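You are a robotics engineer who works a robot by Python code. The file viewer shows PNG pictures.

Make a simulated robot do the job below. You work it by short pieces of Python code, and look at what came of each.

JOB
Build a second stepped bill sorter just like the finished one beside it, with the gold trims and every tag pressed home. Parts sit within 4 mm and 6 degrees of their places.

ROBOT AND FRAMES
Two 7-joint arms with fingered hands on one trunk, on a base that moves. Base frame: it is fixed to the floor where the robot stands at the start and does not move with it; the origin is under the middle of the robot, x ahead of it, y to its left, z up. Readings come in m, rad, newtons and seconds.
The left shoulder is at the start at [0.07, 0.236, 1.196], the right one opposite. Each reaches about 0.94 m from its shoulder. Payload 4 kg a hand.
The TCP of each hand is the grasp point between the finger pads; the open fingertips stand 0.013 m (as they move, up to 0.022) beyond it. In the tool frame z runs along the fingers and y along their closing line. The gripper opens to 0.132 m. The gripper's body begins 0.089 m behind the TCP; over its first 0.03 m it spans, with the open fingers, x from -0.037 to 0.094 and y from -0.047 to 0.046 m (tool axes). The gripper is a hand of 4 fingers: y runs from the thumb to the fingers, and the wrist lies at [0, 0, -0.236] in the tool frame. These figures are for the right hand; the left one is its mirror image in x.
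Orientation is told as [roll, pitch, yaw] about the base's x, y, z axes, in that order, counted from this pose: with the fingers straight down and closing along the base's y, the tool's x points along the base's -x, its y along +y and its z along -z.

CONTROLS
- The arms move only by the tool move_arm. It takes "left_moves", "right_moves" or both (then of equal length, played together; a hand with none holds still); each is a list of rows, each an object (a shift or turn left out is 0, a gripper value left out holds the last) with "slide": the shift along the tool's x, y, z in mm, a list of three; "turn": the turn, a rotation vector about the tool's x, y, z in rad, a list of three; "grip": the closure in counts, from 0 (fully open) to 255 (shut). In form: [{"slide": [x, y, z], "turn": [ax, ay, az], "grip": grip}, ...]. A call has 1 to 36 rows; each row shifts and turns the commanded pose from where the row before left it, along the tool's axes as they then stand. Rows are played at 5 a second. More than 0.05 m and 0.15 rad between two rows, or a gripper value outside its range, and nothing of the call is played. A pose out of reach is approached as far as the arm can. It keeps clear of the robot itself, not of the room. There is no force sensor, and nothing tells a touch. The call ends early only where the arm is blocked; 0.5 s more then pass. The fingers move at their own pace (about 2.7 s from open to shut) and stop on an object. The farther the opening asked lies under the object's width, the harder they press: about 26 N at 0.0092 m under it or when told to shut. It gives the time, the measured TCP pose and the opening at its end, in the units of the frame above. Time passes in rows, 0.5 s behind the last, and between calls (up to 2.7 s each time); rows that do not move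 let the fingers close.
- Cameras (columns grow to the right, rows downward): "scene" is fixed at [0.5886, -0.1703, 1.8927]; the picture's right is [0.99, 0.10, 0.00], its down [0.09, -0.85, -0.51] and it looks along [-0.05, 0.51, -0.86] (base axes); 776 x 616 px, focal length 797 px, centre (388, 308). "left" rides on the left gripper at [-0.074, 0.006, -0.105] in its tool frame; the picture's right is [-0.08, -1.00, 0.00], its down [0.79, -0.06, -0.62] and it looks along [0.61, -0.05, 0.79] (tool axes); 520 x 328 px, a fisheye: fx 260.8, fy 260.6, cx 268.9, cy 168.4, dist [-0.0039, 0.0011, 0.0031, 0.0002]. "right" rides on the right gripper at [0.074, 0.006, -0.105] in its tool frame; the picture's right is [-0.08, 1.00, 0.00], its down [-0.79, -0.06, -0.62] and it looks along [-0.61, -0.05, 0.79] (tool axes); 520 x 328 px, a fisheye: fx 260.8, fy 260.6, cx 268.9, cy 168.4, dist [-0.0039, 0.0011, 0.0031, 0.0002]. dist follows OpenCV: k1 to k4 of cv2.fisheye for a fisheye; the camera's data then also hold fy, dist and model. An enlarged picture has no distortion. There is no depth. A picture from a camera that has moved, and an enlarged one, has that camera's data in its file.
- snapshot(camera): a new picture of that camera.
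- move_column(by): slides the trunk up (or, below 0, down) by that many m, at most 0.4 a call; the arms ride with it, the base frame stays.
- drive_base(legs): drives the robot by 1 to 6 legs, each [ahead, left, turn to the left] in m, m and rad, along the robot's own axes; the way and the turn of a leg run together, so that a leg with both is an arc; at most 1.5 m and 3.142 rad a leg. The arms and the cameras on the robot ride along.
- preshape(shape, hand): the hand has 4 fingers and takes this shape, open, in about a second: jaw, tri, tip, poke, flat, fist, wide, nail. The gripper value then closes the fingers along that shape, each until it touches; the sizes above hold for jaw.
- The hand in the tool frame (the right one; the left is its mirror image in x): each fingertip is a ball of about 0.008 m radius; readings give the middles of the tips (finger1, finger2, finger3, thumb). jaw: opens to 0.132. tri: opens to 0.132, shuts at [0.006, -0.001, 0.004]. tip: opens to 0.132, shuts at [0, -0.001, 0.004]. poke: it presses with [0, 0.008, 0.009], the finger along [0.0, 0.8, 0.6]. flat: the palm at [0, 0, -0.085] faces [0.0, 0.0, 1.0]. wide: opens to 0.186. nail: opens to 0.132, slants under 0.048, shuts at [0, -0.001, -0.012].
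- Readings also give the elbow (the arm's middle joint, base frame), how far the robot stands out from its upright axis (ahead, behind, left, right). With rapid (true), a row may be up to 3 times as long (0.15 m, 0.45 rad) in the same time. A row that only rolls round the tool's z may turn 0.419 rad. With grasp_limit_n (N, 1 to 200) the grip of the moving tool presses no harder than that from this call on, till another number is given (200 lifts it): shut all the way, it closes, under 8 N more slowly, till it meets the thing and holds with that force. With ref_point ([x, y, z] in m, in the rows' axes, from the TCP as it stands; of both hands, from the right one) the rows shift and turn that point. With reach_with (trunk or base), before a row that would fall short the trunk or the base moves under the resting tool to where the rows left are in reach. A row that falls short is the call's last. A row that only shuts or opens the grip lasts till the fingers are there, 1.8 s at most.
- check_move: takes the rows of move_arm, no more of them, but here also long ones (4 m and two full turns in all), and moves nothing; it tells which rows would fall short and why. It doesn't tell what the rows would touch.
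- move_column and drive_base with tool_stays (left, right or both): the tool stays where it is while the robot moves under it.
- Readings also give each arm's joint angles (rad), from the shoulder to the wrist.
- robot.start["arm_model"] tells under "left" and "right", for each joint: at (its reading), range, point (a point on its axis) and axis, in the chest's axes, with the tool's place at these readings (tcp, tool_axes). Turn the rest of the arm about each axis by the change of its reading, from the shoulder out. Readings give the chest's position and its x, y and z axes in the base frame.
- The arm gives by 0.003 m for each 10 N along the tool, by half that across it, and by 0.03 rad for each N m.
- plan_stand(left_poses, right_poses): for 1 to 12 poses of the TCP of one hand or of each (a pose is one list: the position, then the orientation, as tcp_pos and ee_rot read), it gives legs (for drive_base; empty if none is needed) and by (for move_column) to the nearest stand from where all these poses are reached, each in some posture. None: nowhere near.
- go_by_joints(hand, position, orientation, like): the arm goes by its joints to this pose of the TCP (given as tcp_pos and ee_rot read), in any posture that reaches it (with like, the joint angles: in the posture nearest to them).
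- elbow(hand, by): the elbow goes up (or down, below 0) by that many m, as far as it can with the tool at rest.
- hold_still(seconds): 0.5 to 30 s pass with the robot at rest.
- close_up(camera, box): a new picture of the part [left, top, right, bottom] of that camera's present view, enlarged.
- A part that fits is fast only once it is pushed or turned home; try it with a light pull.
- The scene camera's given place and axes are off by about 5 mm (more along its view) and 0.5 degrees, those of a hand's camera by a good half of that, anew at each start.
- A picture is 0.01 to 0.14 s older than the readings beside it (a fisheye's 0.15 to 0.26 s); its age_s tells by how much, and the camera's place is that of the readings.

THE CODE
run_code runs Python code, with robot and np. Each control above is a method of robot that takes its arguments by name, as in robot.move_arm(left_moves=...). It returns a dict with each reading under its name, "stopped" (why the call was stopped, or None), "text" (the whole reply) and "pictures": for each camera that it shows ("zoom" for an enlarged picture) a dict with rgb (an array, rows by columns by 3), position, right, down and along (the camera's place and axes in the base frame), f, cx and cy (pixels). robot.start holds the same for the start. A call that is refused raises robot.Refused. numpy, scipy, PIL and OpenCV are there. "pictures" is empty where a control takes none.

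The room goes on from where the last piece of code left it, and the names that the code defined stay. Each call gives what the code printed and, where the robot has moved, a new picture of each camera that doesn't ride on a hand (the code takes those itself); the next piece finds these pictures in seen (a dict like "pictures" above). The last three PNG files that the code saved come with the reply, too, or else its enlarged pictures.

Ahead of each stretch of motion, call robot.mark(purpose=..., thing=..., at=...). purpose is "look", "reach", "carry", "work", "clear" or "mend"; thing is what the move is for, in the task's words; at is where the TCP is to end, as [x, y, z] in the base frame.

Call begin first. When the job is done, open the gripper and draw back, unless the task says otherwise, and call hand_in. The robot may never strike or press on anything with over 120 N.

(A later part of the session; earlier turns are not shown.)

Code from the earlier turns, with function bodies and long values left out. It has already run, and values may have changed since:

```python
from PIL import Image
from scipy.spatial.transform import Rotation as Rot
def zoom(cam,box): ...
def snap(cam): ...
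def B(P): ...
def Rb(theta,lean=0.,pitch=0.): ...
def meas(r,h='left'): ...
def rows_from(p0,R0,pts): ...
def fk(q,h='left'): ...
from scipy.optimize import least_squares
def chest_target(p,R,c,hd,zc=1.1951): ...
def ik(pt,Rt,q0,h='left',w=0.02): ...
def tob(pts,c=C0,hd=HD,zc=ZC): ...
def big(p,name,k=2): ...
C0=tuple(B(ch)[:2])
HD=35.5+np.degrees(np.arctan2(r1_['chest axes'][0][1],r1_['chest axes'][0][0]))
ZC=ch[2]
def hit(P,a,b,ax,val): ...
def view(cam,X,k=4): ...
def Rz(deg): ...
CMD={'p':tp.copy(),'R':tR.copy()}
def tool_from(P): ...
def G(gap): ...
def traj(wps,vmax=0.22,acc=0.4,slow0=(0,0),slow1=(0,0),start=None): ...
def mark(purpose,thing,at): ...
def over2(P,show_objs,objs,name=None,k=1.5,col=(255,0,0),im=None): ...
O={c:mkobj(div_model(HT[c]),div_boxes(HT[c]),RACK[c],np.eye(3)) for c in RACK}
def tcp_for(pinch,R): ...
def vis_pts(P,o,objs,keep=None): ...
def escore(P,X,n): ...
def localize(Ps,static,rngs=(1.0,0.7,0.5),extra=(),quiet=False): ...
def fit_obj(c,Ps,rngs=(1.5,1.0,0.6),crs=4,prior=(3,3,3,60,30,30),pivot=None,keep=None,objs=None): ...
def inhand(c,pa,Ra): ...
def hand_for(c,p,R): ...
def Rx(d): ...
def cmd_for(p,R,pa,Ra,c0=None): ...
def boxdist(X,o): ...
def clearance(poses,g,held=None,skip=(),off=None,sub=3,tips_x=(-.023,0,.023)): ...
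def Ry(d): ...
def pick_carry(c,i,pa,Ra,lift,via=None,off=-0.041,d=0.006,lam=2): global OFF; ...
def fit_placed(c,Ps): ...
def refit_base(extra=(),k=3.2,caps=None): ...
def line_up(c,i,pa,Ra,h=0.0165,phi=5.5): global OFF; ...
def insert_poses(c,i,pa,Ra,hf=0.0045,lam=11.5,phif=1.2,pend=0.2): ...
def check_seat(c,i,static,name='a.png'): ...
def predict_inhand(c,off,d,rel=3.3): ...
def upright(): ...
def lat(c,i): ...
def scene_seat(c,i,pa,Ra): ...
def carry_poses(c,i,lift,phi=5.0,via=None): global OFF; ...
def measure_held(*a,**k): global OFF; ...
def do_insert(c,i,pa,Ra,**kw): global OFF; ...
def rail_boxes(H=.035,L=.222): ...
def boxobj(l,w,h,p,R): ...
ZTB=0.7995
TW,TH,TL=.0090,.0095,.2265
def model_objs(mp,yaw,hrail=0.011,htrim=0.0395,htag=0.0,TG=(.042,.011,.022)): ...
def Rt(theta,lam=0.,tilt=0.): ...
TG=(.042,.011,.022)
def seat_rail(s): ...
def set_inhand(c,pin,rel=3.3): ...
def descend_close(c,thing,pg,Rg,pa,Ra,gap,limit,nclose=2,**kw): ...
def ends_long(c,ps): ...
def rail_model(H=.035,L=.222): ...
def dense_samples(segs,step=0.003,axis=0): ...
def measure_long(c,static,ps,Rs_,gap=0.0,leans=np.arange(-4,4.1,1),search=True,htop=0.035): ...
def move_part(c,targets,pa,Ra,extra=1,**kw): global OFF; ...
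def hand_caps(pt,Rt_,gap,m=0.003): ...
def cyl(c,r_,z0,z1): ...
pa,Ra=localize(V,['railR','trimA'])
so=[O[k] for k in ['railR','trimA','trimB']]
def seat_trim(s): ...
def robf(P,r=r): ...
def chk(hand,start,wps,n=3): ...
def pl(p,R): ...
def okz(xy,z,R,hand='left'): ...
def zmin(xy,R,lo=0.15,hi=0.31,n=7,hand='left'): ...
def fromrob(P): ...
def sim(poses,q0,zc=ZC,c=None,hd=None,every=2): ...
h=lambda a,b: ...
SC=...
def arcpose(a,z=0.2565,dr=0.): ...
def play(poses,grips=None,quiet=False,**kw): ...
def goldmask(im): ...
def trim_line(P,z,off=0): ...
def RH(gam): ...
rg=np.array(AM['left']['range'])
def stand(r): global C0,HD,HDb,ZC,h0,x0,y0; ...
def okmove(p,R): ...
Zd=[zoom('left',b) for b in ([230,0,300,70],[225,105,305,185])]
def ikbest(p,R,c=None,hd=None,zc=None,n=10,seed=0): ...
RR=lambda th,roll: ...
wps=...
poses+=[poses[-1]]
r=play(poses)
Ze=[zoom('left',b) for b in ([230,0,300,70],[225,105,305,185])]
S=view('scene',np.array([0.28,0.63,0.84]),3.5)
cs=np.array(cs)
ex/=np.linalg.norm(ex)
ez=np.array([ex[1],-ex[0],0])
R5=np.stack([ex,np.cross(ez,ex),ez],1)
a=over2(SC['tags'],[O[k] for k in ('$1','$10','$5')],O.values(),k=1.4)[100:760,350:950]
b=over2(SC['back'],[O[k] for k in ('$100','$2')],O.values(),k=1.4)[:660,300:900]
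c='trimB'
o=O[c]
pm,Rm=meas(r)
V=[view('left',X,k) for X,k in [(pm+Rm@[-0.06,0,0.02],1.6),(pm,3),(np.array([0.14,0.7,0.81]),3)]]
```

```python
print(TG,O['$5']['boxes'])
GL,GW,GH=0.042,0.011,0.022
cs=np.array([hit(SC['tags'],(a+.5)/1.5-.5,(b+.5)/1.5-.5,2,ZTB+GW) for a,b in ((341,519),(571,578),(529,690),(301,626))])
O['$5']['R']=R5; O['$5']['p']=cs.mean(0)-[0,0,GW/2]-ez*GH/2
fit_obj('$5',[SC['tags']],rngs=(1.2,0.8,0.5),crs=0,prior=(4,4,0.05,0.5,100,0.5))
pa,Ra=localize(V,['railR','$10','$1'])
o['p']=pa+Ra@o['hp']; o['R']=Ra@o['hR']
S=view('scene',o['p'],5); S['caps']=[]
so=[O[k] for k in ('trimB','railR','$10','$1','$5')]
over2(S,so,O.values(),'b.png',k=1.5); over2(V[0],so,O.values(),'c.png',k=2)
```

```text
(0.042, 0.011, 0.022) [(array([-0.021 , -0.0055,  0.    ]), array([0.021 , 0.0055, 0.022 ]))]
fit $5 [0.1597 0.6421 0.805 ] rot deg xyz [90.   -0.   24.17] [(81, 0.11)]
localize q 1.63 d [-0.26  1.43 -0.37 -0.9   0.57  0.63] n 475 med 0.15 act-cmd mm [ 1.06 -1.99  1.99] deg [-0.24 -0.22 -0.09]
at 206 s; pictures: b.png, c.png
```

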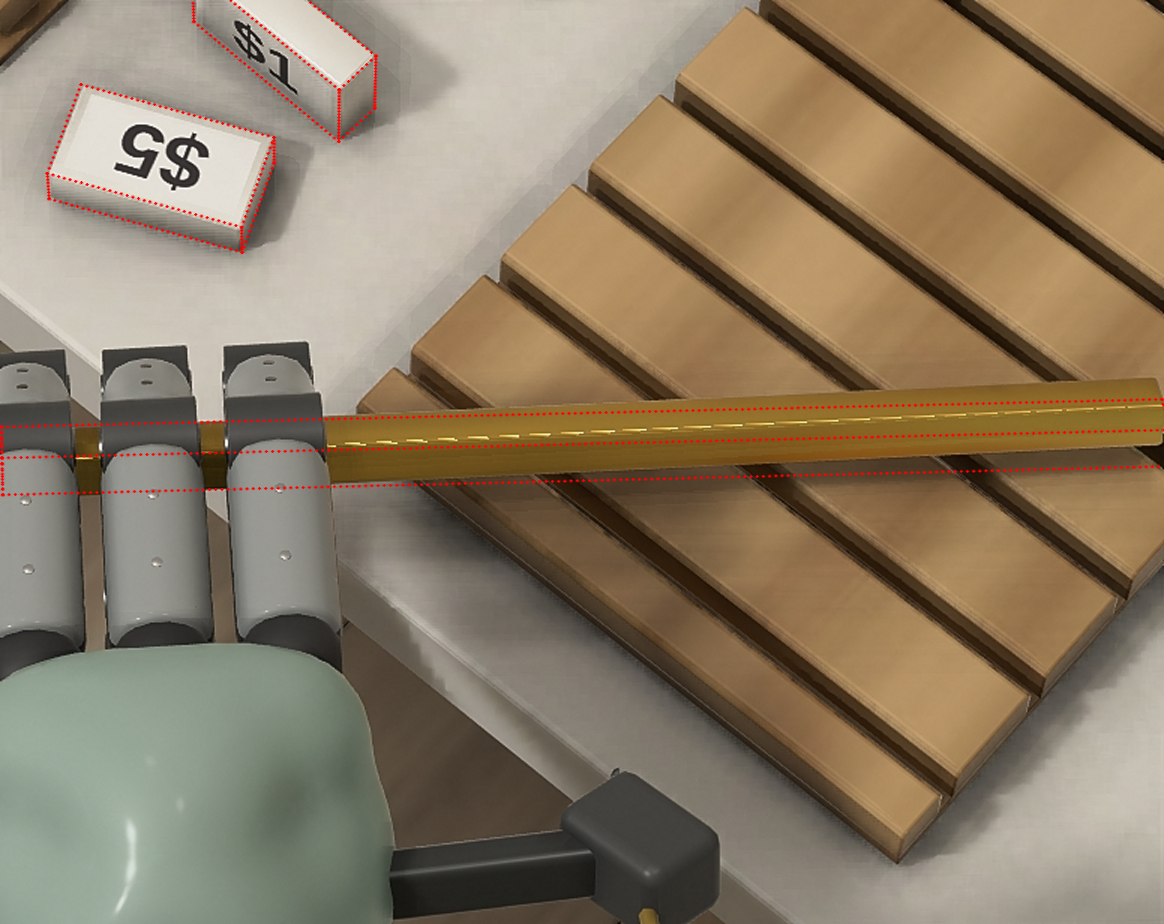

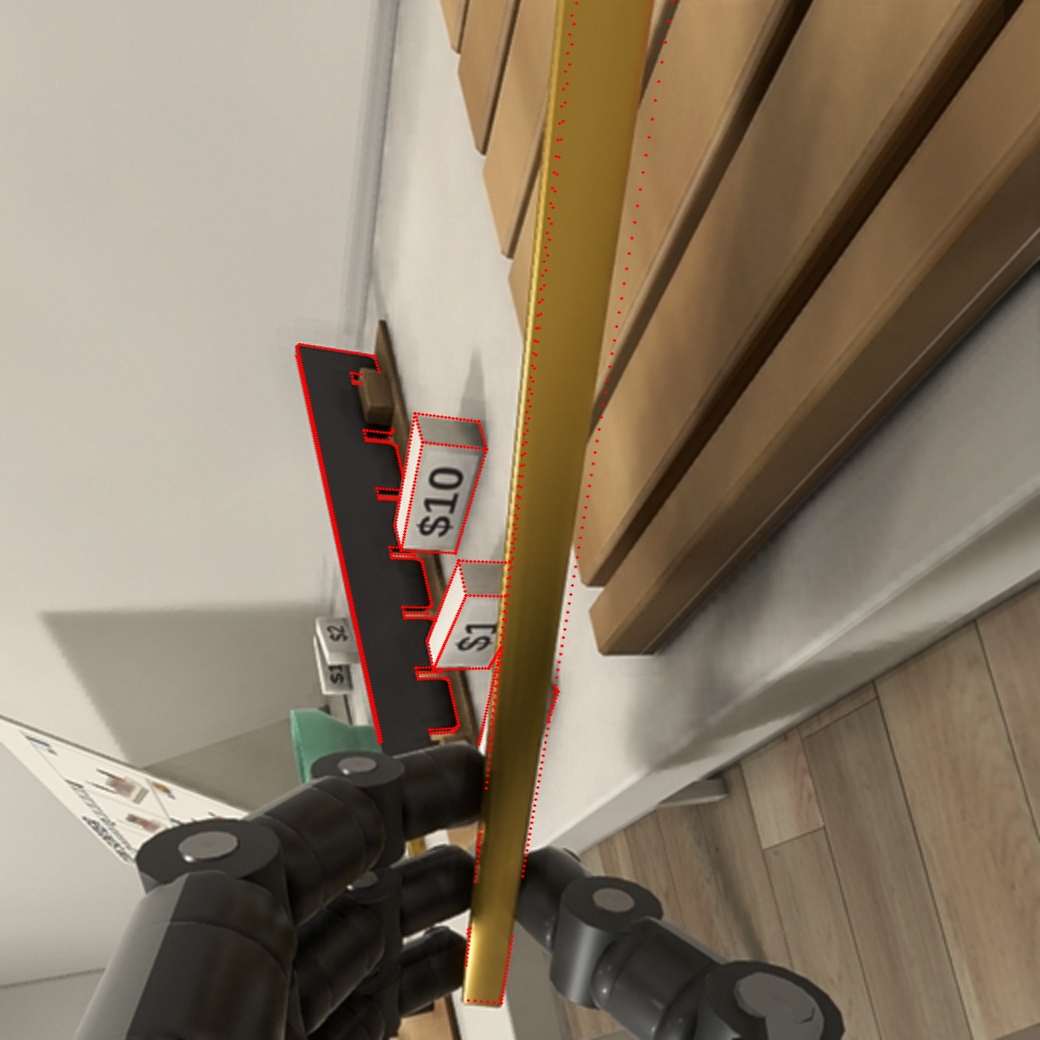

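```python
piv_=o['p']+o['R']@o['piv']
o['R']=o['R']@Ry(0.8)@Rz(0.0); 
best=(-1,); objs=list(O.values()); L=[(P,)+vis_pts(P,o,objs)[1:] for P in [V[0],V[1],S]]; R00=o['R'].copy()
g=np.arange(-2,2.01,0.5)*1e-3; T_=np.array([R00@[0,a,b] for a in g for b in g])
for pi in np.arange(-2,2.01,0.25):
  for yw in np.arange(-2,2.01,0.25):
    R=R00@Ry(pi)@Rz(yw); p=piv_-R@o['piv']; sc=sum(escore(P,(Xl[::2]@R.T+p)[None]+T_[:,None],n[::2]) for P,n,Xl in L if len(Xl))
    if sc.max()>best[0]: best=(sc.max(),p+T_[sc.argmax()],R,pi,yw)
o['p'],o['R']=best[1:3]; print(best[3:])
fit_obj(c,[V[0],V[1],S],rngs=(1.0,0.7,0.5),crs=0,pivot=o['piv'],prior=(2,2,2,100,20,20)); inhand(c,pa,Ra)
print('ends',o['p']+o['R']@[0.113,0,0],o['p']+o['R']@[-0.113,0,0],'tilt',np.degrees(np.arccos(o['R'][2,2])))
a=over2(S,so,O.values(),k=1.5)[300:600]; Image.fromarray(a).save('b.png'); over2(V[0],[o],O.values(),'c.png',k=1.6)
```

```text
(np.float64(-0.75), np.float64(2.0))
fit trimB [0.282  0.6253 0.84  ] rot deg xyz [  23.86   -2.33 -134.28] [(38, 0.18), (19, 0.19), (68, 0.1)]
pinch in part [85.9 -0.7  5.2] rel rot [-92.08 -42.56  47.2 ]
ends [0.2032 0.5444 0.8446] [0.3609 0.7061 0.8354] tilt 23.975482454826253
at 206 s; pictures: b.png, c.png
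```

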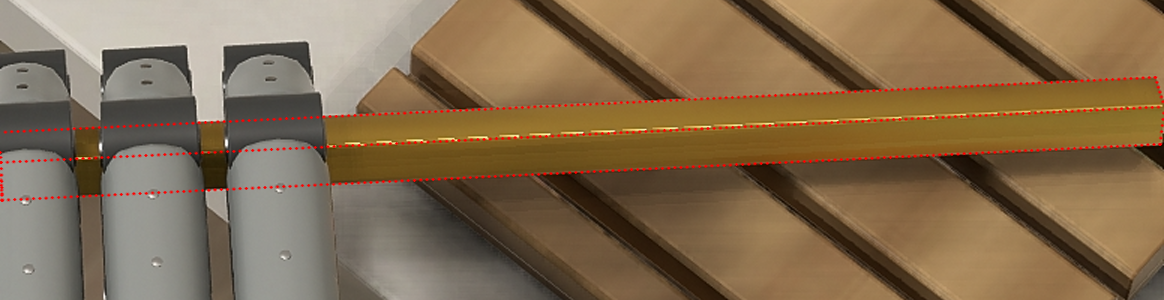

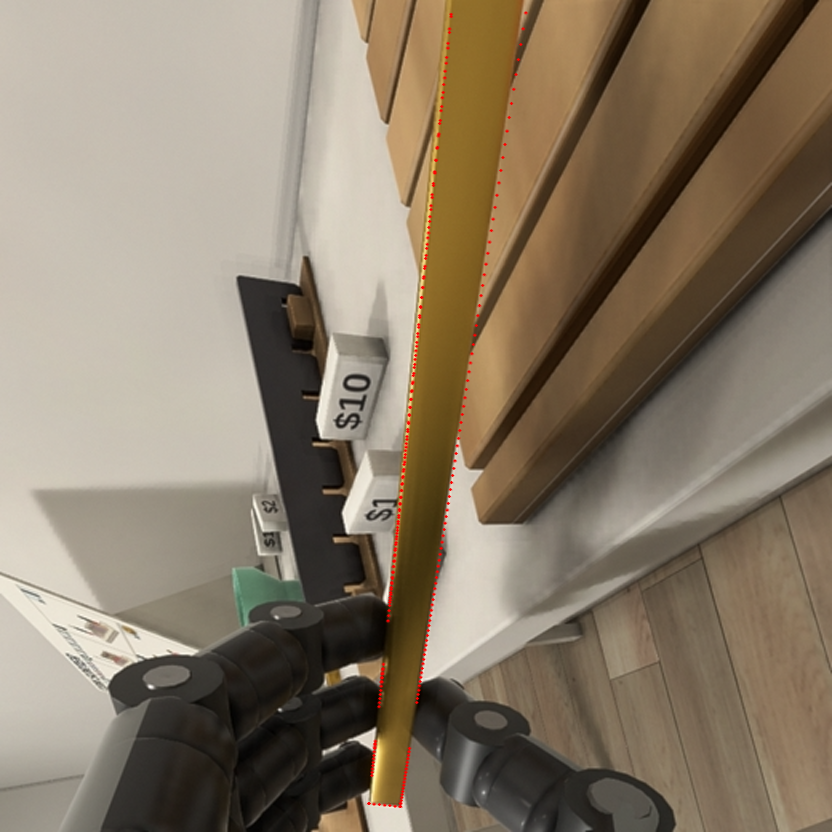

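```python
hs=lambda a,b,k=1.5:((a+.5)/k-.5,(b+.5)/k-.5)
print('rack front',hit(S,*hs(358,404),2,0.812),hit(S,*hs(900,836),2,0.812),'shelf',hit(S,*hs(100,368),2,ZTB),hit(S,*hs(800,895),2,ZTB))
Rtg=Rz(-129)@Ry(-0.3)@Rx(21); pin=np.array([0.224,0.574,0]); ptg=pin-Rtg@[0.086,0,0.005]; ptg[2]=0.8142; print(ptg)
ph,Rh=hand_for(c,ptg,Rtg); pc,Rc=cmd_for(ph,Rh,pa,Ra); print(ph,clearance([(ph,Rh)],0.02,skip=[c],off=np.zeros(3)))
poses,_=traj([(pc+[0,0,0.012],Rc,0.006),(pc,Rc)],vmax=0.05,slow1=(0.006,0.02))
back=pc+Rc@[0.0,0.0,-0.035]
print(robot.check_move(left_moves=rows_from(CMD['p'],CMD['R'],[(p,R_,None) for p,R_ in poses+[(back,Rc)]]))['text'][:100])
mark('mend','gold trim',ph)
r=play(poses+[poses[-1]]); pm,Rm=meas(r)
V=[view('left',X,k) for X,k in [(pm+Rm@[-0.06,0,0.02],1.6),(pm,3),(np.array([0.14,0.7,0.81]),3)]]
for P in V: P['caps']=hand_caps(*tool_from(P),0.005,0.001)
OFF=pm-CMD['p']; o['p'],o['R']=ptg.copy(),Rtg.copy(); pa,Ra=localize(V,['railR','$10','$1'])
o['p']=pa+Ra@o['hp']; o['R']=Ra@o['hR']; S=view('scene',o['p'],5); S['caps']=[]
fit_obj(c,[V[0],V[1],S],rngs=(1.5,1.0,0.7,0.5),crs=0,pivot=o['piv'],prior=(2,2,2,100,20,20))
print('ends',o['p']+o['R']@[0.113,0,0],o['p']+o['R']@[-0.113,0,0],'tilt',np.degrees(np.arccos(o['R'][2,2])))
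over2(S,so,O.values(),'b.png',k=1.5); over2(V[0],[o],O.values(),'c.png',k=1.6)
```

```text
rack front [0.2327 0.6155 0.812 ] [0.3723 0.6151 0.812 ] shelf [0.1839 0.5915 0.7995] [0.363  0.5974 0.7995]
[0.2795 0.6397 0.8142]
[0.2266 0.5718 0.8211] {}
every row is in reach
left fingertips at the last pose, as now bent (base frame): [[0.544, 0.317, 0.
t 207.6 stop None tcp [0.2237 0.5723 0.8207] dev mm [-1.8 -1.5  1.6] rot dev deg [ 0.45 -0.02 -0.04] gap 0.0045 q [-0.31 -0.14 -0.07  1.83  1.27 -0.16  0.04]
localize q 1.66 d [-0.1  -2.6   1.49 -0.32  0.66  1.91] n 444 med 0.19 act-cmd mm [-2.49 -0.41  2.51] deg [ 0.18 -0.09 -0.08]
fit trimB [0.2779 0.6408 0.8172] rot deg xyz [  20.89    1.11 -129.7 ] [(34, 0.2), (17, 0.16), (29, 0.17)]
ends [0.2057 0.5539 0.815 ] [0.35   0.7277 0.8194] tilt 20.929811520879827
at 208 s; pictures: scene, b.png, c.png
```

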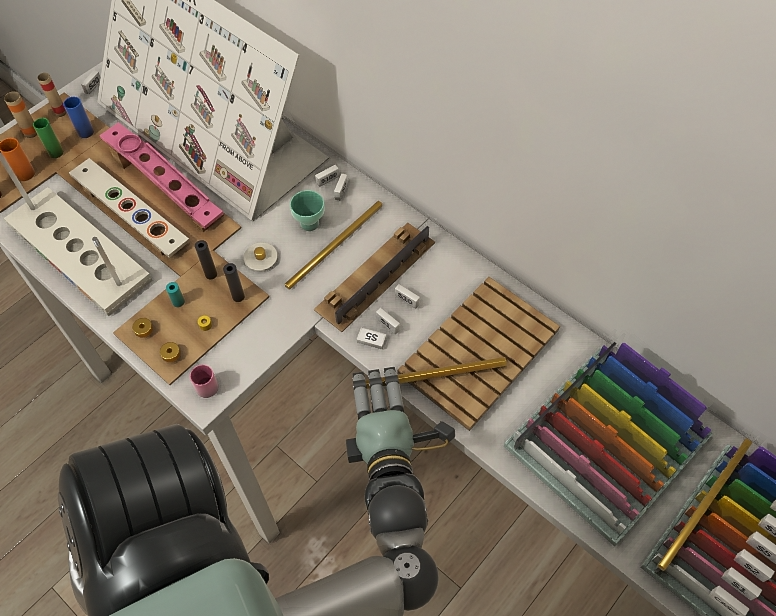

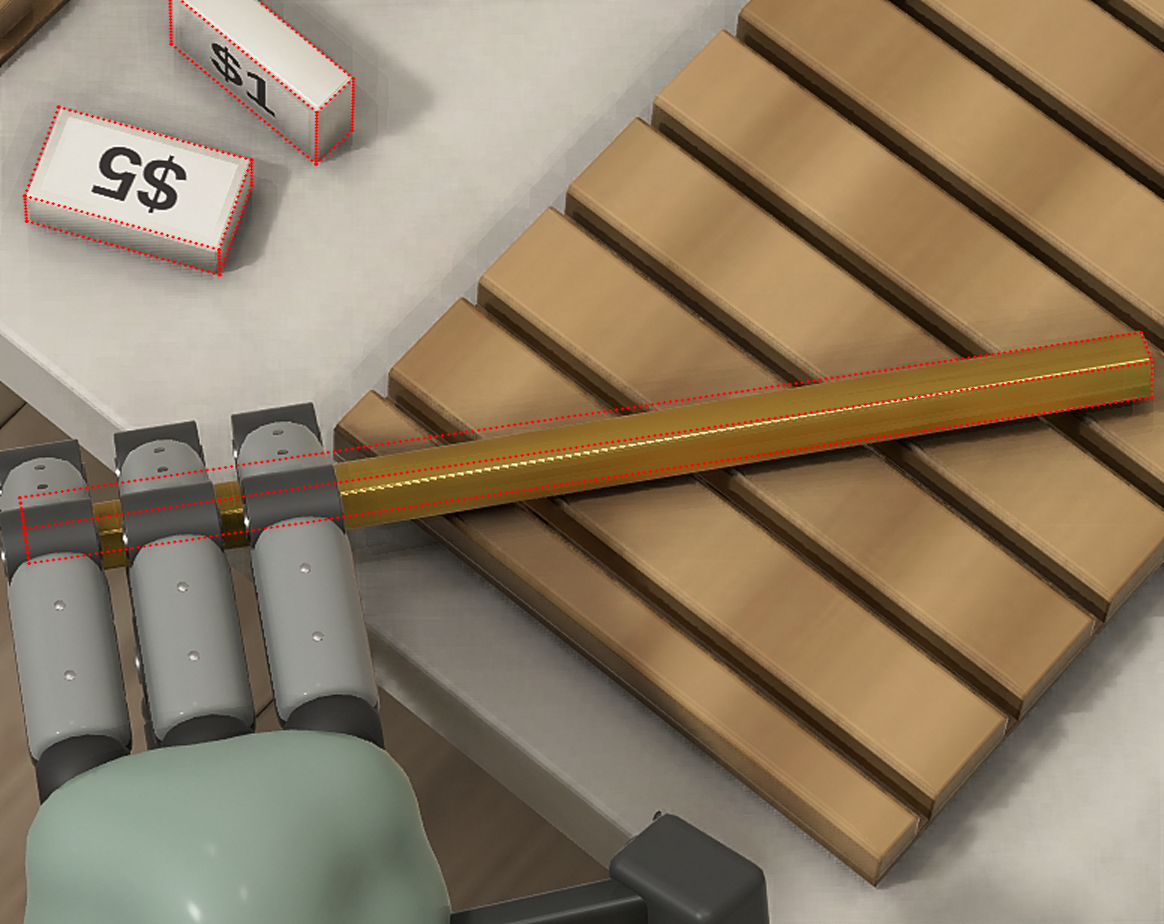

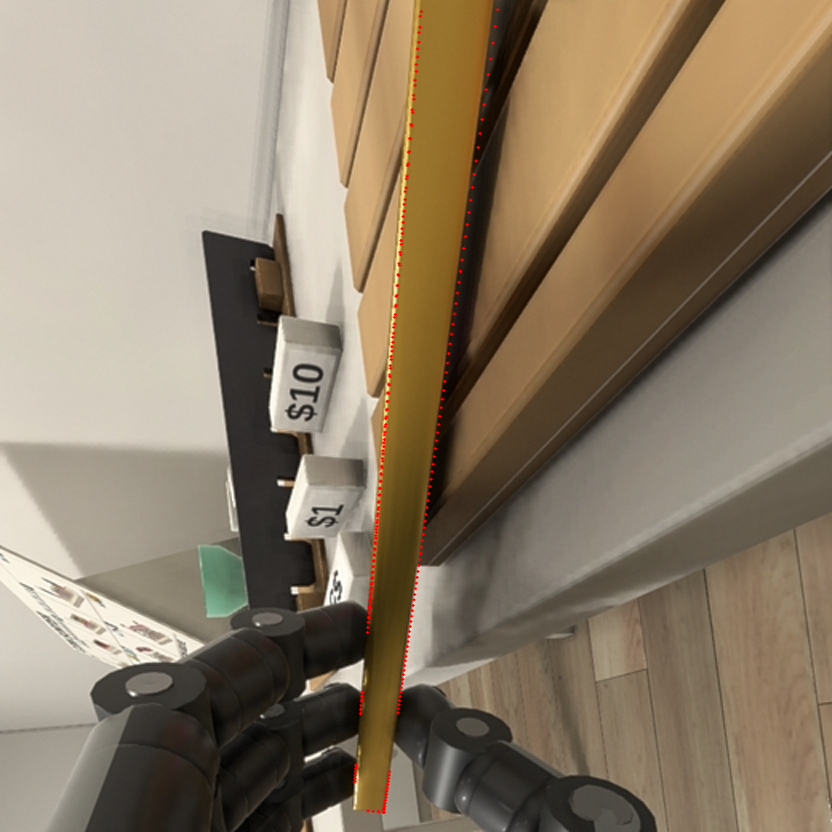

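```python
p0=CMD['p']+[0.001,0.0005,-0.0035]; R0=CMD['R']
mark('mend','gold trim',p0)
r=play([(p0+[0,0,0.0015],R0),(p0,R0)]+[(p0,R0)]*2,[None,None,G(0.02),G(0.02)]); print(r['left_fingertips'])
S=view('scene',o['p'],5); big(S,'a.png',1); big(view('left',CMD['p'],2),'b.png')
print(O['railL']['piv'])
```

```text
t 209.5 stop None tcp [0.227  0.5739 0.8171] dev mm [ 0.5 -0.4  1.5] rot dev deg [ 0.16 -0.01  0.01] gap 0.0194 q [-0.31 -0.15 -0.07  1.82  1.27 -0.16  0.04]
[[-0.023, 0.0191, 0.0049], [0.0, 0.0182, 0.0054], [0.023, 0.0177, 0.006], [0.0005, -0.0199, 0.0042]]
[0.    0.    0.029]
at 209 s; pictures: scene, a.png, b.png
```

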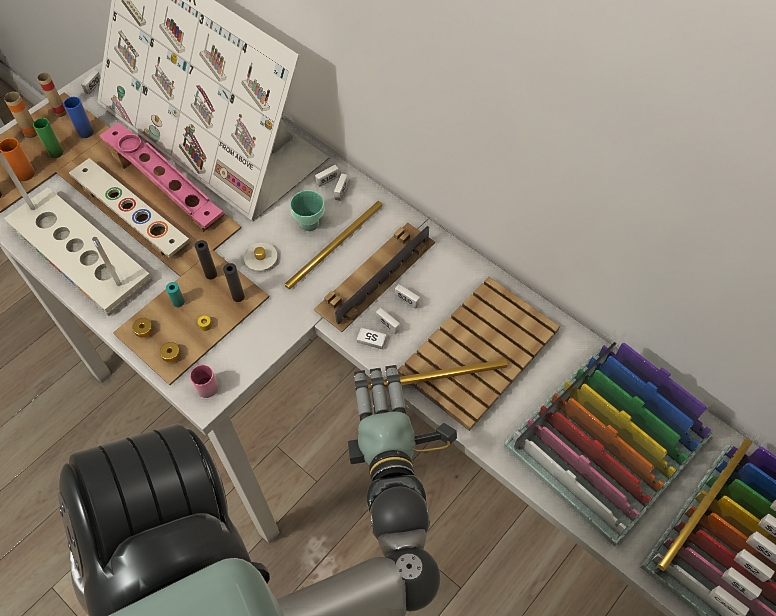

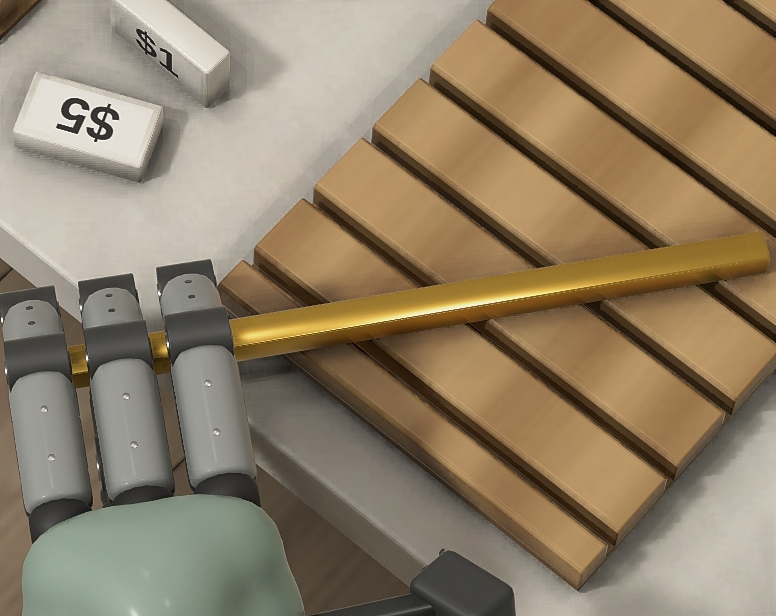

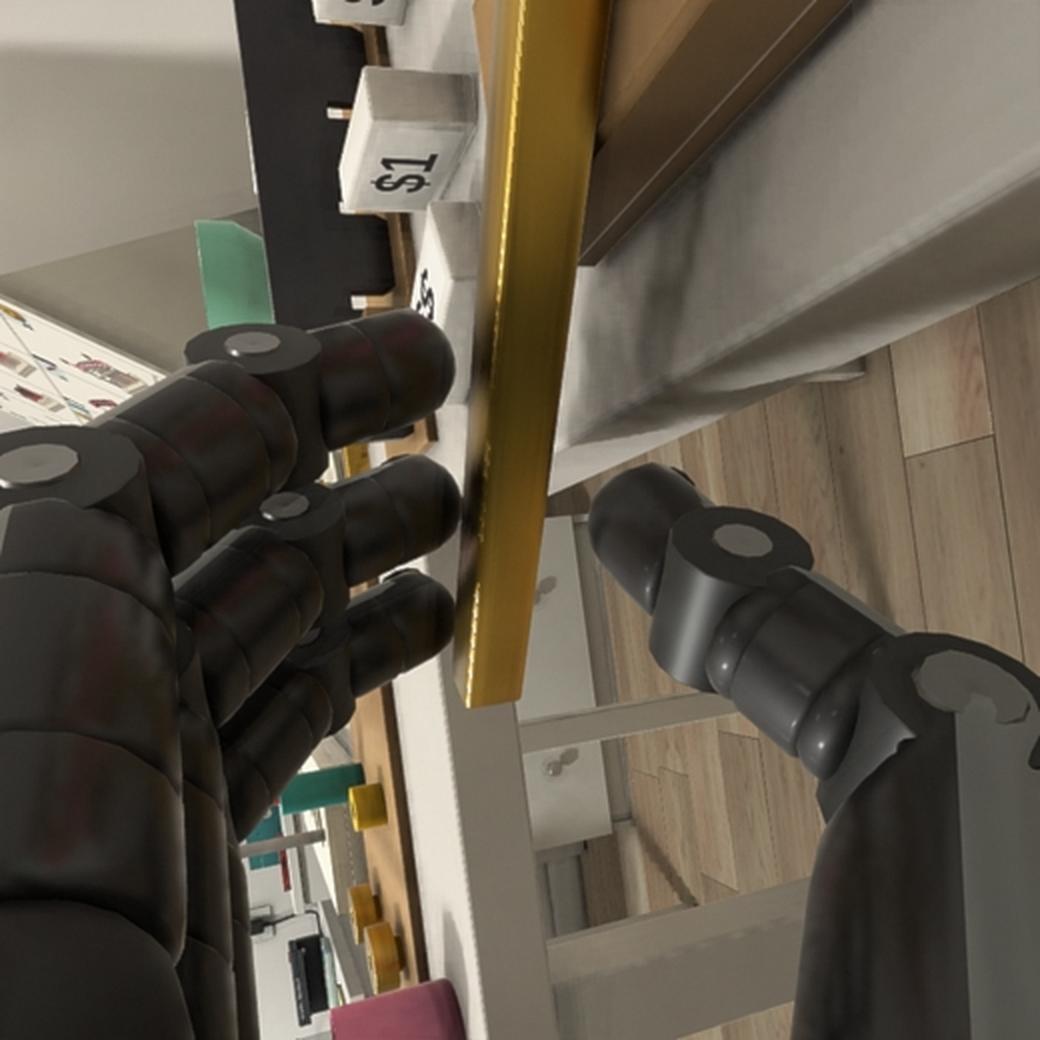

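```python
o=O['trimB']; o['p']=np.array([0.2795,0.639,0.812]); o['R']=Rz(-129.7)
c='railR'; o=O[c]
Rg=Rt(270.1,-3); pg=tcp_for(o['p']+[0,0,0.029],Rg); pre=pg+[0,0,0.02]
p0=CMD['p'].copy(); R0=CMD['R'].copy(); OFF=np.array([0.0,0.0,0.001])
wps=[(p0+R0@[0,0.002,-0.036],R0,0.012),(np.array([0.245,0.555,0.885]),RR(30,50),0.03),(np.array([0.18,0.63,0.905]),Rz(-20)@RR(0,15),0.04),(pre+[0.005,-0.005,0.025],Rg,0.02),(pre,Rg)]
poses,_=traj(wps,vmax=0.22,acc=0.4,slow0=(0.02,0.06),slow1=(0.01,0.05)); poses+=[poses[-1]]
print(len(poses),clearance(poses[3:],0.02))
q=sim(poses,np.array(r['left_joint angles']),zc=ZC,every=3)
print(robot.check_move(left_moves=rows_from(CMD['p'],CMD['R'],[(p,R_,None) for p,R_ in poses]))['text'][:400])
```

```text
27 {}
0 [0.232 0.57  0.818] err 0.000 marg 0.20 [-0.31 -0.2  -0.04  1.82  1.23 -0.12  0.02] elbow [0.35 0.12 0.96]
3 [0.25  0.553 0.845] err 0.000 marg 0.22 [-0.4  -0.19 -0.12  2.04  1.23 -0.26 -0.15] elbow [0.34 0.09 0.97]
6 [0.24  0.561 0.881] err 0.000 marg 0.17 [-0.43 -0.08 -0.    2.35  1.17 -0.83 -0.49] elbow [0.3  0.09 0.96]
9 [0.218 0.586 0.893] err 0.000 marg 0.16 [-0.3  -0.02  0.33  2.35  0.88 -1.41 -0.68] elbow [0.29 0.14 0.95]
12 [0.194 0.614 0.9  ] err 0.000 marg 0.16 [-0.05  0.07  0.57  2.17  0.7  -1.84 -1.  ] elbow [0.28 0.23 0.95]
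15 [0.169 0.644 0.9  ] err 0.000 marg 0.00 [ 0.19  0.1   0.76  1.95  0.28 -2.01 -1.19] elbow [0.29 0.31 0.96]
18 [0.147 0.674 0.894] err 0.003 marg 0.00 [ 0.33  0.15  0.85  1.74  0.   -2.01 -1.42] elbow [0.29 0.36 0.98]
21 [0.125 0.703 0.886] err 0.000 marg 0.00 [ 0.41  0.27  0.82  1.53 -0.08 -2.   -1.72] elbow [0.26 0.39 1.  ]
24 [0.107 0.725 0.863] err 0.000 marg 0.08 [ 0.47  0.33  0.83  1.33 -0.28 -1.92 -1.8 ] elbow [0.25 0.41 1.02]
26 [0.106 0.726 0.856] err 0.000 marg 0.10 [ 0.47  0.33  0.84  1.31 -0.31 -1.9  -1.77] elbow [0.25 0.41 1.02]
left hand would fall short: row 17, 18, 19, 21 (row 17: joint 6 at its end (1 is at the shoulder); short by 0.013 m and 0.14 rad; another posture of the arm reaches the last pose; with reach_with the robot looks for a place from which the rows are in reach)
left fingertips at the last pose, as now bent (base frame): [[0.509, 0.498, 0.853], [0.522, 0.518, 0.853], [0.535, 0.537, 0.852], [0.491, 0.54
at 209 s; pictures: scene
```

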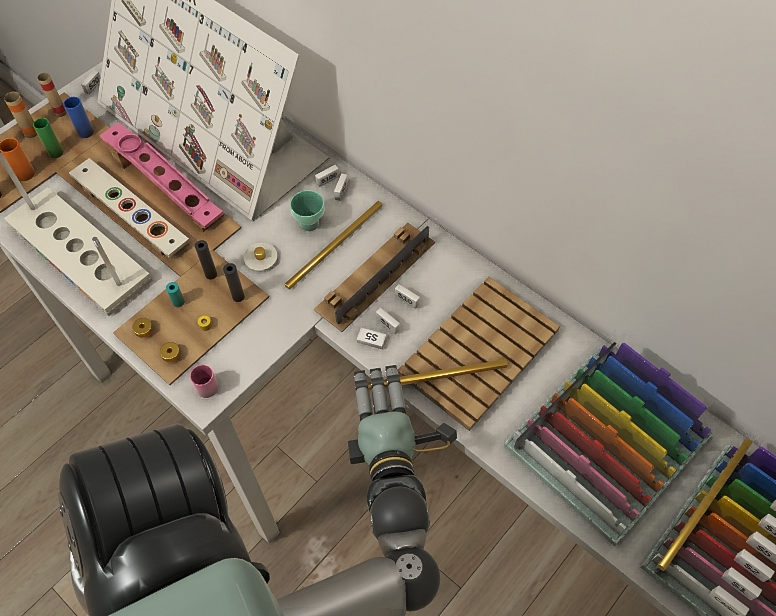

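```python
hov=pre+[0.0,-0.01,0.05]
sols=ikbest(hov,Rg,n=14); 
for s_ in sols[:8]: print(s_)
pA=np.array([0.25,0.545,0.89]); RA=RR(45,62)
qA=ik(*chest_target(pA,RA,C0,HD,ZC),np.array(r['left_joint angles']))[0]; print(np.round(qA,2))
def jpath(qA,qB,n=11):
    out=[]
    for s in np.linspace(0,1,n):
        q=qA+(qB-qA)*s; p,R,pts,_=fk(q); Q=Rz(HD); pb=tob(p+[0.002,0,0],C0,HD,ZC)[0]; out.append((pb,Q@R)); print(round(s,1),np.round(pb,3),'z',np.round((Q@R)[:,2],2),'elbow',np.round(tob(pts[3],C0,HD,ZC)[0],2))
    return out
qB=ik(*chest_target(hov,Rg,C0,HD,ZC),np.array([1.5,0.9,-2.0,1.2,-1.0,0,1.0]))[0]; print(np.round(qB,2))
jp=jpath(qA,qB); print(clearance(jp,0.02,off=np.zeros(3)))
```

```text
(0.4, [1.82, 0.37, 2.16, 1.32, 1.01, 0.38, 1.8], [0.29, 0.55, 1.35])
(0.4, [1.82, 0.37, 2.16, 1.32, 1.01, 0.38, 1.8], [0.29, 0.55, 1.35])
(0.27, [-0.89, 2.12, 0.06, 1.39, -0.68, 0.52, 0.71], [0.1, 0.47, 1.38])
(0.27, [-0.89, 2.12, 0.06, 1.39, -0.68, 0.52, 0.71], [0.1, 0.47, 1.38])
(0.18, [1.63, 1.3, -1.92, 1.23, -1.29, 0.16, 0.32], [0.05, 0.44, 1.29])
(0.18, [1.63, 1.3, -1.92, 1.23, -1.29, 0.16, 0.32], [0.05, 0.44, 1.29])
(0.18, [1.63, 1.3, -1.92, 1.23, -1.29, 0.16, 0.32], [0.05, 0.44, 1.29])
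[-0.39 -0.25 -0.12  2.22  1.3  -0.32 -0.39]
[ 1.63  1.3  -1.92  1.23 -1.29  0.16  0.32]
0.0 [0.25  0.545 0.89 ] z [-0.62  0.62 -0.47] elbow [0.36 0.09 0.97]
0.1 [0.394 0.679 0.993] z [-0.3   0.94 -0.17] elbow [0.34 0.16 0.95]
0.2 [0.554 0.723 1.096] z [0.1  0.99 0.14] elbow [0.32 0.24 0.95]
0.3 [0.696 0.699 1.15 ] z [0.5  0.81 0.31] elbow [0.3  0.32 0.96]
0.4 [0.79  0.655 1.13 ] z [0.8  0.54 0.26] elbow [0.27 0.39 1.  ]
0.5 [0.813 0.636 1.053] z [0.95 0.31 0.01] elbow [0.25 0.45 1.05]
0.6 [0.758 0.664 0.959] z [ 0.92  0.2  -0.33] elbow [0.21 0.49 1.11]
0.7 [0.632 0.722 0.889] z [ 0.74  0.19 -0.64] elbow [0.18 0.5  1.17]
0.8 [0.457 0.771 0.864] z [ 0.47  0.2  -0.86] elbow [0.13 0.5  1.22]
0.9 [0.268 0.774 0.877] z [ 0.21  0.15 -0.97] elbow [0.09 0.48 1.26]
1.0 [0.106 0.716 0.906] z [ 0.05  0.   -1.  ] elbow [0.05 0.44 1.29]
{'orange': np.float64(-7.2), 'green': np.float64(-5.6), 'yellow': np.float64(-6.3), 'railL': np.float64(-0.0)}
at 209 s; pictures: none, as the robot has not moved
```

```python
def swivel(p,R,q0,step=0.12,n=26,sign=1):
    pt_,Rt_=chest_target(p,R,C0,HD,ZC); q=ik(pt_,Rt_,q0)[0]; out=[]
    def F(q):
        p_,R_,pts,_=fk(q); return np.r_[p_-pt_,Rot.from_matrix(R_@Rt_.T).as_rotvec()*0.3],pts
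    dprev=None
    for i in range(n):
        f,pts=F(q); J=np.array([(F(q+e*1e-5)[0]-f)/1e-5 for e in np.eye(7)]).T; d=np.linalg.svd(J)[2][-1]
        el=tob(pts[3],C0,HD,ZC)[0]; out.append((q.copy(),el,np.minimum(q-rg[:,0],rg[:,1]-q).min()))
        if dprev is None:
            e2=tob(F(q+d*1e-3)[1][3],C0,HD,ZC)[0]; d=d*np.sign((el[0]-e2[0])*sign)
        elif d@dprev<0: d=-d
        dprev=d; q=q+d*step*2
        for _ in range(3):
            f,_=F(q); J=np.array([(F(q+e*1e-5)[0]-f)/1e-5 for e in np.eye(7)]).T; q=q-np.linalg.pinv(J)@f
    return out
for p_,th,roll in [((0.22,0.57,0.88),20,45),((0.2,0.6,0.89),0,45),((0.2,0.6,0.89),-10,35),((0.17,0.64,0.89),0,45)]:
    sw=swivel(np.array(p_),RR(th,roll),qA,n=30); print(p_,th,roll)
    for q,el,m in sw[::3]: print('  ',np.round(q,2),np.round(el,2),round(m,2))
```

```text
(0.22, 0.57, 0.88) 20 45
   [-0.62  0.28  0.08  2.37  0.75 -1.11  0.12] [0.16 0.09 1.  ] 0.14
   [-0.68  0.79 -0.15  2.37  0.93 -1.18  0.52] [0.04 0.18 1.08] 0.15
   [-0.64  1.23 -0.39  2.37  0.91 -1.25  1.01] [-0.    0.28  1.17] 0.15
   [-0.41  1.48 -0.68  2.37  0.68 -1.28  1.49] [-0.    0.34  1.24] 0.14
   [ 0.06  1.53 -1.16  2.38  0.57 -1.29  1.65] [-0.    0.35  1.25] 0.14
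   [ 0.57  1.54 -1.66  2.38  0.53 -1.29  1.7 ] [0.   0.35 1.26] 0.14
   [ 1.08  1.54 -2.17  2.38  0.5  -1.29  1.74] [0.   0.36 1.26] 0.14
   [ 1.59  1.54 -2.67  2.38  0.46 -1.29  1.79] [0.   0.36 1.27] -0.11
   [ 2.06  1.49 -3.13  2.38  0.32 -1.29  1.96] [0.01 0.37 1.28] -0.57
   [ 2.16  1.38 -3.16  2.38 -0.1  -1.3   2.43] [0.02 0.4  1.3 ] -0.6
(0.2, 0.6, 0.89) 0 45
   [-0.57  0.23  0.73  2.29 -0.85 -0.88  0.98] [0.16 0.1  1.  ] 0.22
   [-0.87  0.65  0.55  2.3  -0.45 -0.81  1.22] [0.04 0.12 1.1 ] 0.21
   [-1.23  1.07  0.53  2.31 -0.08 -0.78  1.44] [-0.03  0.2   1.22] -0.08
   [-1.74  1.31  0.83  2.31  0.16 -0.78  1.58] [-0.03  0.27  1.28] -0.59
   [-2.29  1.38  1.28  2.31  0.26 -0.79  1.65] [-0.02  0.3   1.31] -1.14
   [-2.83  1.38  1.75  2.3   0.34 -0.79  1.69] [-0.01  0.33  1.33] -1.67
   [-3.37  1.33  2.2   2.3   0.44 -0.8   1.75] [0.01 0.36 1.35] -2.22
   [-3.9   1.12  2.53  2.3   0.65 -0.84  1.88] [0.06 0.43 1.37] -2.74
   [-4.28  0.72  2.55  2.28  1.02 -0.92  2.09] [0.18 0.52 1.37] -3.13
   [-4.6   0.31  2.37  2.26  1.42 -1.05  2.29] [0.31 0.56 1.31] -3.45
(0.2, 0.6, 0.89) -10 35
   [ 0.1  -0.21  0.8   2.23  1.03 -1.73 -1.64] [0.38 0.25 0.95] 0.19
   [-0.07  0.07  0.53  2.19  1.57 -1.83 -1.8 ] [0.28 0.23 0.95] -0.11
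   [-0.22  0.44  0.26  2.14  2.06 -2.   -1.8 ] [0.16 0.23 0.98] -0.6
   [-0.29  0.87 -0.07  2.1   2.48 -2.17 -1.66] [0.06 0.27 1.07] -1.01
   [-0.13  1.2  -0.53  2.07  2.78 -2.27 -1.48] [0.02 0.33 1.15] -1.31
   [ 0.27  1.32 -1.07  2.07  2.93 -2.31 -1.38] [0.02 0.37 1.19] -1.46
   [ 0.73  1.35 -1.62  2.07  3.02 -2.32 -1.31] [0.03 0.4  1.21] -1.55
   [ 1.18  1.31 -2.17  2.06  3.11 -2.32 -1.24] [0.04 0.42 1.23] -1.65
   [ 1.56  1.16 -2.71  2.07  3.28 -2.32 -1.12] [0.08 0.46 1.26] -1.81
   [ 1.68  0.81 -3.16  2.08  3.59 -2.25 -0.91] [0.17 0.53 1.29] -2.12
(0.17, 0.64, 0.89) 0 45
   [-0.5   0.37  0.74  2.16 -0.89 -0.83  1.05] [0.13 0.14 1.  ] 0.36
   [-0.83  0.77  0.58  2.17 -0.52 -0.72  1.32] [0.02 0.16 1.11] 0.32
   [-1.25  1.15  0.63  2.18 -0.19 -0.68  1.56] [-0.03  0.22  1.23] -0.09
   [-1.78  1.32  0.98  2.18  0.   -0.67  1.7 ] [-0.03  0.28  1.29] -0.63
   [-2.33  1.37  1.43  2.18  0.1  -0.67  1.77] [-0.02  0.31  1.32] -1.18
   [-2.87  1.36  1.89  2.18  0.19 -0.68  1.83] [-0.01  0.33  1.34] -1.72
   [-3.42  1.27  2.31  2.18  0.31 -0.69  1.92] [0.02 0.37 1.36] -2.27
   [-3.93  1.    2.55  2.17  0.57 -0.73  2.11] [0.09 0.45 1.4 ] -2.78
   [-4.29  0.6   2.48  2.15  0.92 -0.84  2.37] [0.21 0.53 1.38] -3.14
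   [-4.62  0.22  2.26  2.12  1.27 -1.    2.63] [0.34 0.56 1.3 ] -3.47
at 209 s; pictures: none, as the robot has not moved
```

```python
for p_,th,roll in [((0.25,0.56,0.875),25,48),((0.25,0.56,0.875),15,52),((0.24,0.58,0.875),18,50)]:
    sw=swivel(np.array(p_),RR(th,roll),qA,n=27); print(p_,th,roll)
    for q,el,m in sw[::3]: print('  ',np.round(q,2),np.round(el,2),round(m,2))
```

```text
(0.25, 0.56, 0.875) 25 48
   [-0.48 -0.01 -0.03  2.35  1.11 -0.89 -0.38] [0.27 0.09 0.97] 0.16
   [-0.42  0.43 -0.35  2.33  1.55 -0.99 -0.27] [0.15 0.16 0.99] -0.08
   [-0.19  0.75 -0.74  2.3   1.97 -1.09 -0.25] [0.1  0.27 1.03] -0.51
   [ 0.16  0.89 -1.17  2.28  2.38 -1.16 -0.36] [0.1  0.35 1.06] -0.92
   [ 0.51  0.91 -1.54  2.26  2.82 -1.21 -0.61] [0.12 0.41 1.08] -1.36
   [ 0.81  0.88 -1.83  2.25  3.3  -1.21 -0.94] [0.15 0.46 1.12] -1.83
   [ 1.12  0.82 -2.14  2.27  3.77 -1.18 -1.24] [0.18 0.5  1.17] -2.31
   [ 1.42  0.65 -2.52  2.3   4.23 -1.1  -1.4 ] [0.24 0.54 1.23] -2.77
   [ 1.61  0.3  -2.88  2.33  4.69 -1.   -1.4 ] [0.35 0.56 1.28] -3.23
(0.25, 0.56, 0.875) 15 52
   [-0.7   0.34 -0.08  2.37  0.84 -0.86  0.12] [0.14 0.08 1.02] 0.15
   [-0.6   0.78 -0.42  2.35  1.24 -0.94  0.27] [0.05 0.18 1.06] 0.16
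   [-0.29  1.05 -0.89  2.33  1.56 -1.01  0.35] [0.03 0.28 1.1 ] -0.1
   [ 0.13  1.14 -1.41  2.32  1.8  -1.06  0.37] [0.04 0.35 1.12] -0.33
   [ 0.56  1.12 -1.93  2.3   2.03 -1.11  0.36] [0.07 0.4  1.14] -0.56
   [ 0.91  0.97 -2.38  2.28  2.39 -1.18  0.25] [0.12 0.46 1.14] -0.92
   [ 1.09  0.75 -2.61  2.26  2.91 -1.22 -0.06] [0.19 0.5  1.15] -1.44
   [ 1.21  0.57 -2.74  2.26  3.45 -1.22 -0.46] [0.25 0.53 1.16] -1.98
   [ 1.35  0.32 -2.92  2.29  4.   -1.16 -0.76] [0.33 0.54 1.19] -2.53
(0.24, 0.58, 0.875) 18 50
   [-0.6   0.29 -0.02  2.33  0.84 -0.96  0.07] [0.16 0.1  1.  ] 0.18
   [-0.55  0.76 -0.35  2.32  1.19 -1.05  0.29] [0.06 0.19 1.06] 0.2
   [-0.27  1.07 -0.82  2.3   1.47 -1.14  0.45] [0.03 0.29 1.11] -0.0
   [ 0.15  1.19 -1.35  2.29  1.65 -1.19  0.52] [0.04 0.35 1.14] -0.19
   [ 0.59  1.19 -1.88  2.27  1.83 -1.24  0.55] [0.06 0.4  1.16] -0.36
   [ 0.97  1.07 -2.35  2.25  2.13 -1.31  0.47] [0.09 0.45 1.17] -0.67
   [ 1.05  0.91 -2.45  2.22  2.64 -1.35  0.06] [0.14 0.48 1.16] -1.17
   [ 1.09  0.84 -2.39  2.2   3.12 -1.36 -0.46] [0.17 0.49 1.16] -1.65
   [ 1.19  0.8  -2.37  2.21  3.6  -1.35 -0.98] [0.18 0.51 1.18] -2.13
at 209 s; pictures: none, as the robot has not moved
```

```python
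wps=[(p0+R0@[0,0.002,-0.036],R0,0.012),(np.array([0.235,0.555,0.875]),RR(28,55),0.02),(np.array([0.215,0.575,0.915]),RR(15,45))]
poses,_=traj(wps,vmax=0.2,acc=0.4,slow0=(0.02,0.06))
print(len(poses),clearance(poses[2:],0.02)); q=sim(poses,np.array(r['left_joint angles']),zc=ZC,every=3)
t=robot.check_move(left_moves=rows_from(CMD['p'],CMD['R'],[(p,R_,None) for p,R_ in poses]))['text']; print(t[:200])
if t.startswith('every'):
    mark('clear','gold trim',poses[-1][0]); r=play(poses); print(B(np.array(r['left_elbow'])))
```

```text
11 {}
0 [0.231 0.57  0.818] err 0.000 marg 0.20 [-0.31 -0.2  -0.04  1.82  1.23 -0.13  0.02] elbow [0.35 0.12 0.96]
3 [0.248 0.553 0.84 ] err 0.000 marg 0.22 [-0.41 -0.18 -0.12  2.    1.22 -0.22 -0.1 ] elbow [0.34 0.09 0.97]
6 [0.235 0.557 0.874] err 0.000 marg 0.20 [-0.55  0.01 -0.07  2.31  1.08 -0.68 -0.23] elbow [0.26 0.07 0.98]
9 [0.217 0.573 0.912] err 0.000 marg 0.06 [-0.66  0.21  0.31  2.45  0.25 -1.17  0.38] elbow [0.17 0.07 1.01]
10 [0.215 0.575 0.915] err 0.000 marg 0.06 [-0.65  0.19  0.43  2.45 -0.09 -1.18  0.63] elbow [0.17 0.07 1.  ]
every row is in reach
left fingertips at the last pose, as now bent (base frame): [[0.535, 0.35, 0.926], [0.513, 0.357, 0.925], [0.492, 0.366, 0.925], [0.504, 0.331, 0.899]]
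t 212.7 stop None tcp [0.2146 0.5748 0.9159] dev mm [-0.4 -0.2  0.9] rot dev deg [-0.08 -0.02 -0.07] gap 0.0194 q [-0.66  0.23  0.47  2.47 -0.2  -1.19  0.76]
[0.1614 0.0737 1.0105]
at 213 s; pictures: scene
```

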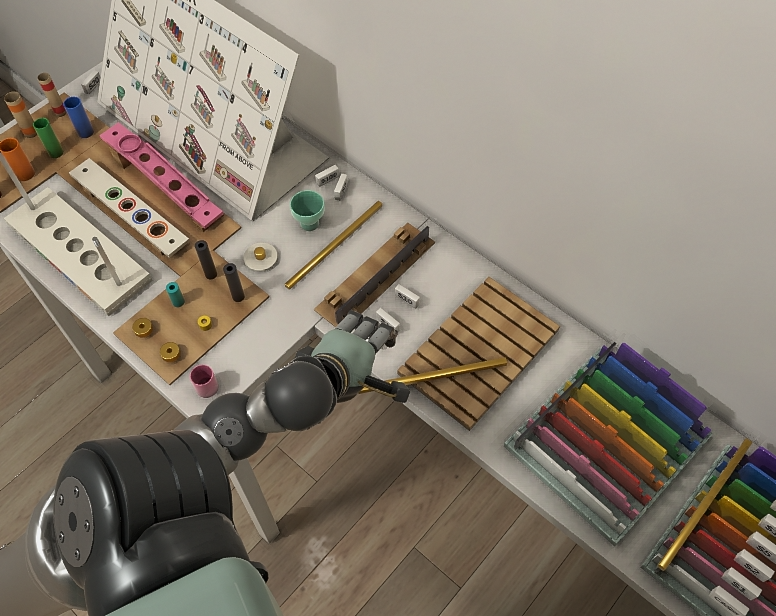

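```python
qA=np.array(r['left_joint angles']); Q=Rz(HD)
def fkb(q):
    p,R,pts,_=fk(q); return tob(p+[0.002,0,0],C0,HD,ZC)[0],Q@R,tob(pts,C0,HD,ZC)
pA=fkb(qA)[0]; print(pA)
def cost(qB):
    pB,RB_,_=fkb(qB); out=[(pB-np.array([0.11,0.68,0.93]))*[4,4,6],Rot.from_matrix(RB_@Rg.T).as_rotvec()*[0.5,0.5,0.25]]
    for s in np.linspace(0,1,9)[1:-1]:
        p,_,_=fkb(qA+(qB-qA)*s); out.append((p-(pA+(pB-pA)*s))*4); out.append([30*max(0,0.905-p[2]),30*max(0,p[1]-0.73)])
    out.append([3*max(0,0.9-qB[0]),3*max(0,qB[2]+1.2)])
    return np.concatenate(out)
res=[]
for q0 in ([1.63,1.3,-1.92,1.23,-1.29,0.16,0.32],[1.0,1.5,-1.4,1.9,-0.8,-0.6,1.0],[1.0,1.5,-2,2.2,0.3,-1.2,1.7]):
    s_=least_squares(cost,q0,bounds=(rg[:,0]+0.1,rg[:,1]-0.1)); res.append((s_.cost,s_.x))
res.sort(key=lambda a:a[0]); qB=res[0][1]; print([round(a[0],2) for a in res],np.round(qB,2)); jp=jpath(qA,qB); print(np.round(Rot.from_matrix(jp[-1][1]@Rg.T).as_rotvec(),2))
```

```text
[0.2124 0.5733 0.9203]
[np.float64(1.15), np.float64(1.15), np.float64(1.15)] [ 0.7   0.92 -1.15  1.79  1.37 -1.91 -1.61]
0.0 [0.212 0.573 0.92 ] z [-0.18  0.68 -0.71] elbow [0.16 0.07 1.01]
0.1 [0.256 0.608 0.915] z [-0.13  0.68 -0.72] elbow [0.16 0.12 0.99]
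0.2 [0.297 0.636 0.913] z [-0.09  0.67 -0.73] elbow [0.16 0.17 0.98]
0.3 [0.333 0.657 0.912] z [-0.07  0.65 -0.75] elbow [0.16 0.22 0.98]
0.4 [0.361 0.673 0.912] z [-0.07  0.63 -0.77] elbow [0.16 0.26 0.98]
0.5 [0.378 0.686 0.912] z [-0.1   0.61 -0.79] elbow [0.16 0.31 1.  ]
0.6 [0.383 0.698 0.913] z [-0.14  0.59 -0.8 ] elbow [0.16 0.35 1.01]
0.7 [0.375 0.71  0.915] z [-0.21  0.57 -0.8 ] elbow [0.15 0.38 1.04]
0.8 [0.355 0.723 0.92 ] z [-0.28  0.55 -0.79] elbow [0.15 0.41 1.06]
0.9 [0.323 0.736 0.928] z [-0.36  0.53 -0.77] elbow [0.14 0.44 1.09]
1.0 [0.283 0.749 0.94 ] z [-0.43  0.51 -0.74] elbow [0.13 0.45 1.12]
[0.58 0.5  0.11]
at 213 s; pictures: none, as the robot has not moved
```

```python
R0=CMD['R'].copy()
for p_,spin in [((0.15,0.71,0.915),40),((0.13,0.72,0.91),70)]:
    Rn=R0@Rz(spin); poses,_=traj([(np.array(p_),Rn)],vmax=0.22,acc=0.4); q=sim(poses,qA,zc=ZC,every=20)
    sw=swivel(np.array(p_),Rn,q,n=27)
    for q_,el,m in sw[::3]: print('  ',np.round(q_,2),np.round(el,2),round(m,2))
print(np.round(np.degrees(Rot.from_matrix(R0.T@Rg).as_rotvec())))
```

```text
0 [0.213 0.58  0.915] err 0.000 marg 0.07 [-0.63  0.2   0.46  2.44 -0.17 -1.19  0.67] elbow [0.17 0.08 1.  ]
7 [0.15  0.71  0.915] err 0.000 marg 0.48 [-0.26  0.45  0.62  2.03 -0.79 -1.12  0.46] elbow [0.14 0.22 0.99]
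   [-0.26  0.45  0.62  2.03 -0.79 -1.12  0.46] [0.14 0.22 0.99] 0.48
   [-0.48  0.87  0.45  2.04 -0.74 -0.98  0.95] [0.03 0.24 1.09] 0.47
   [-0.81  1.3   0.43  2.05 -0.57 -0.87  1.33] [-0.01  0.3   1.22] 0.34
   [-1.33  1.46  0.82  2.05 -0.48 -0.83  1.48] [-0.01  0.33  1.27] -0.18
   [-1.86  1.49  1.3   2.05 -0.45 -0.82  1.53] [-0.01  0.34  1.28] -0.7
   [-2.38  1.5   1.8   2.06 -0.43 -0.81  1.56] [-0.01  0.34  1.29] -1.23
   [-2.9   1.47  2.29  2.06 -0.4  -0.8   1.6 ] [-0.    0.35  1.31] -1.75
   [-3.44  1.37  2.73  2.06 -0.34 -0.79  1.69] [0.01 0.38 1.34] -2.29
   [-3.84  1.    2.83  2.06 -0.12 -0.75  1.99] [0.09 0.45 1.41] -2.69
0 [0.213 0.578 0.915] err 0.000 marg 0.07 [-0.64  0.2   0.45  2.45 -0.14 -1.19  0.65] elbow [0.17 0.07 1.  ]
11 [0.13 0.72 0.91] err 0.000 marg 0.54 [-0.25  0.46  0.64  1.97 -0.77 -1.08 -0.11] elbow [0.14 0.23 0.99]
   [-0.25  0.46  0.64  1.97 -0.77 -1.08 -0.11] [0.14 0.23 0.99] 0.54
   [-0.49  0.88  0.47  1.98 -0.7  -0.93  0.36] [0.03 0.24 1.09] 0.53
   [-0.83  1.29  0.46  1.99 -0.53 -0.81  0.75] [-0.01  0.29  1.22] 0.32
   [-1.36  1.45  0.84  1.99 -0.43 -0.77  0.9 ] [-0.01  0.32  1.27] -0.21
   [-1.89  1.48  1.32  2.   -0.4  -0.76  0.95] [-0.01  0.33  1.29] -0.74
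   [-2.41  1.49  1.81  2.   -0.37 -0.75  0.99] [-0.01  0.34  1.3 ] -1.26
   [-2.94  1.46  2.29  2.   -0.34 -0.74  1.03] [-0.    0.35  1.31] -1.79
   [-3.48  1.34  2.72  2.   -0.27 -0.72  1.15] [0.02 0.38 1.35] -2.33
   [-3.87  0.97  2.78  2.   -0.03 -0.7   1.47] [0.1  0.45 1.41] -2.72
[ 29. -43.  97.]
at 213 s; pictures: none, as the robot has not moved
```

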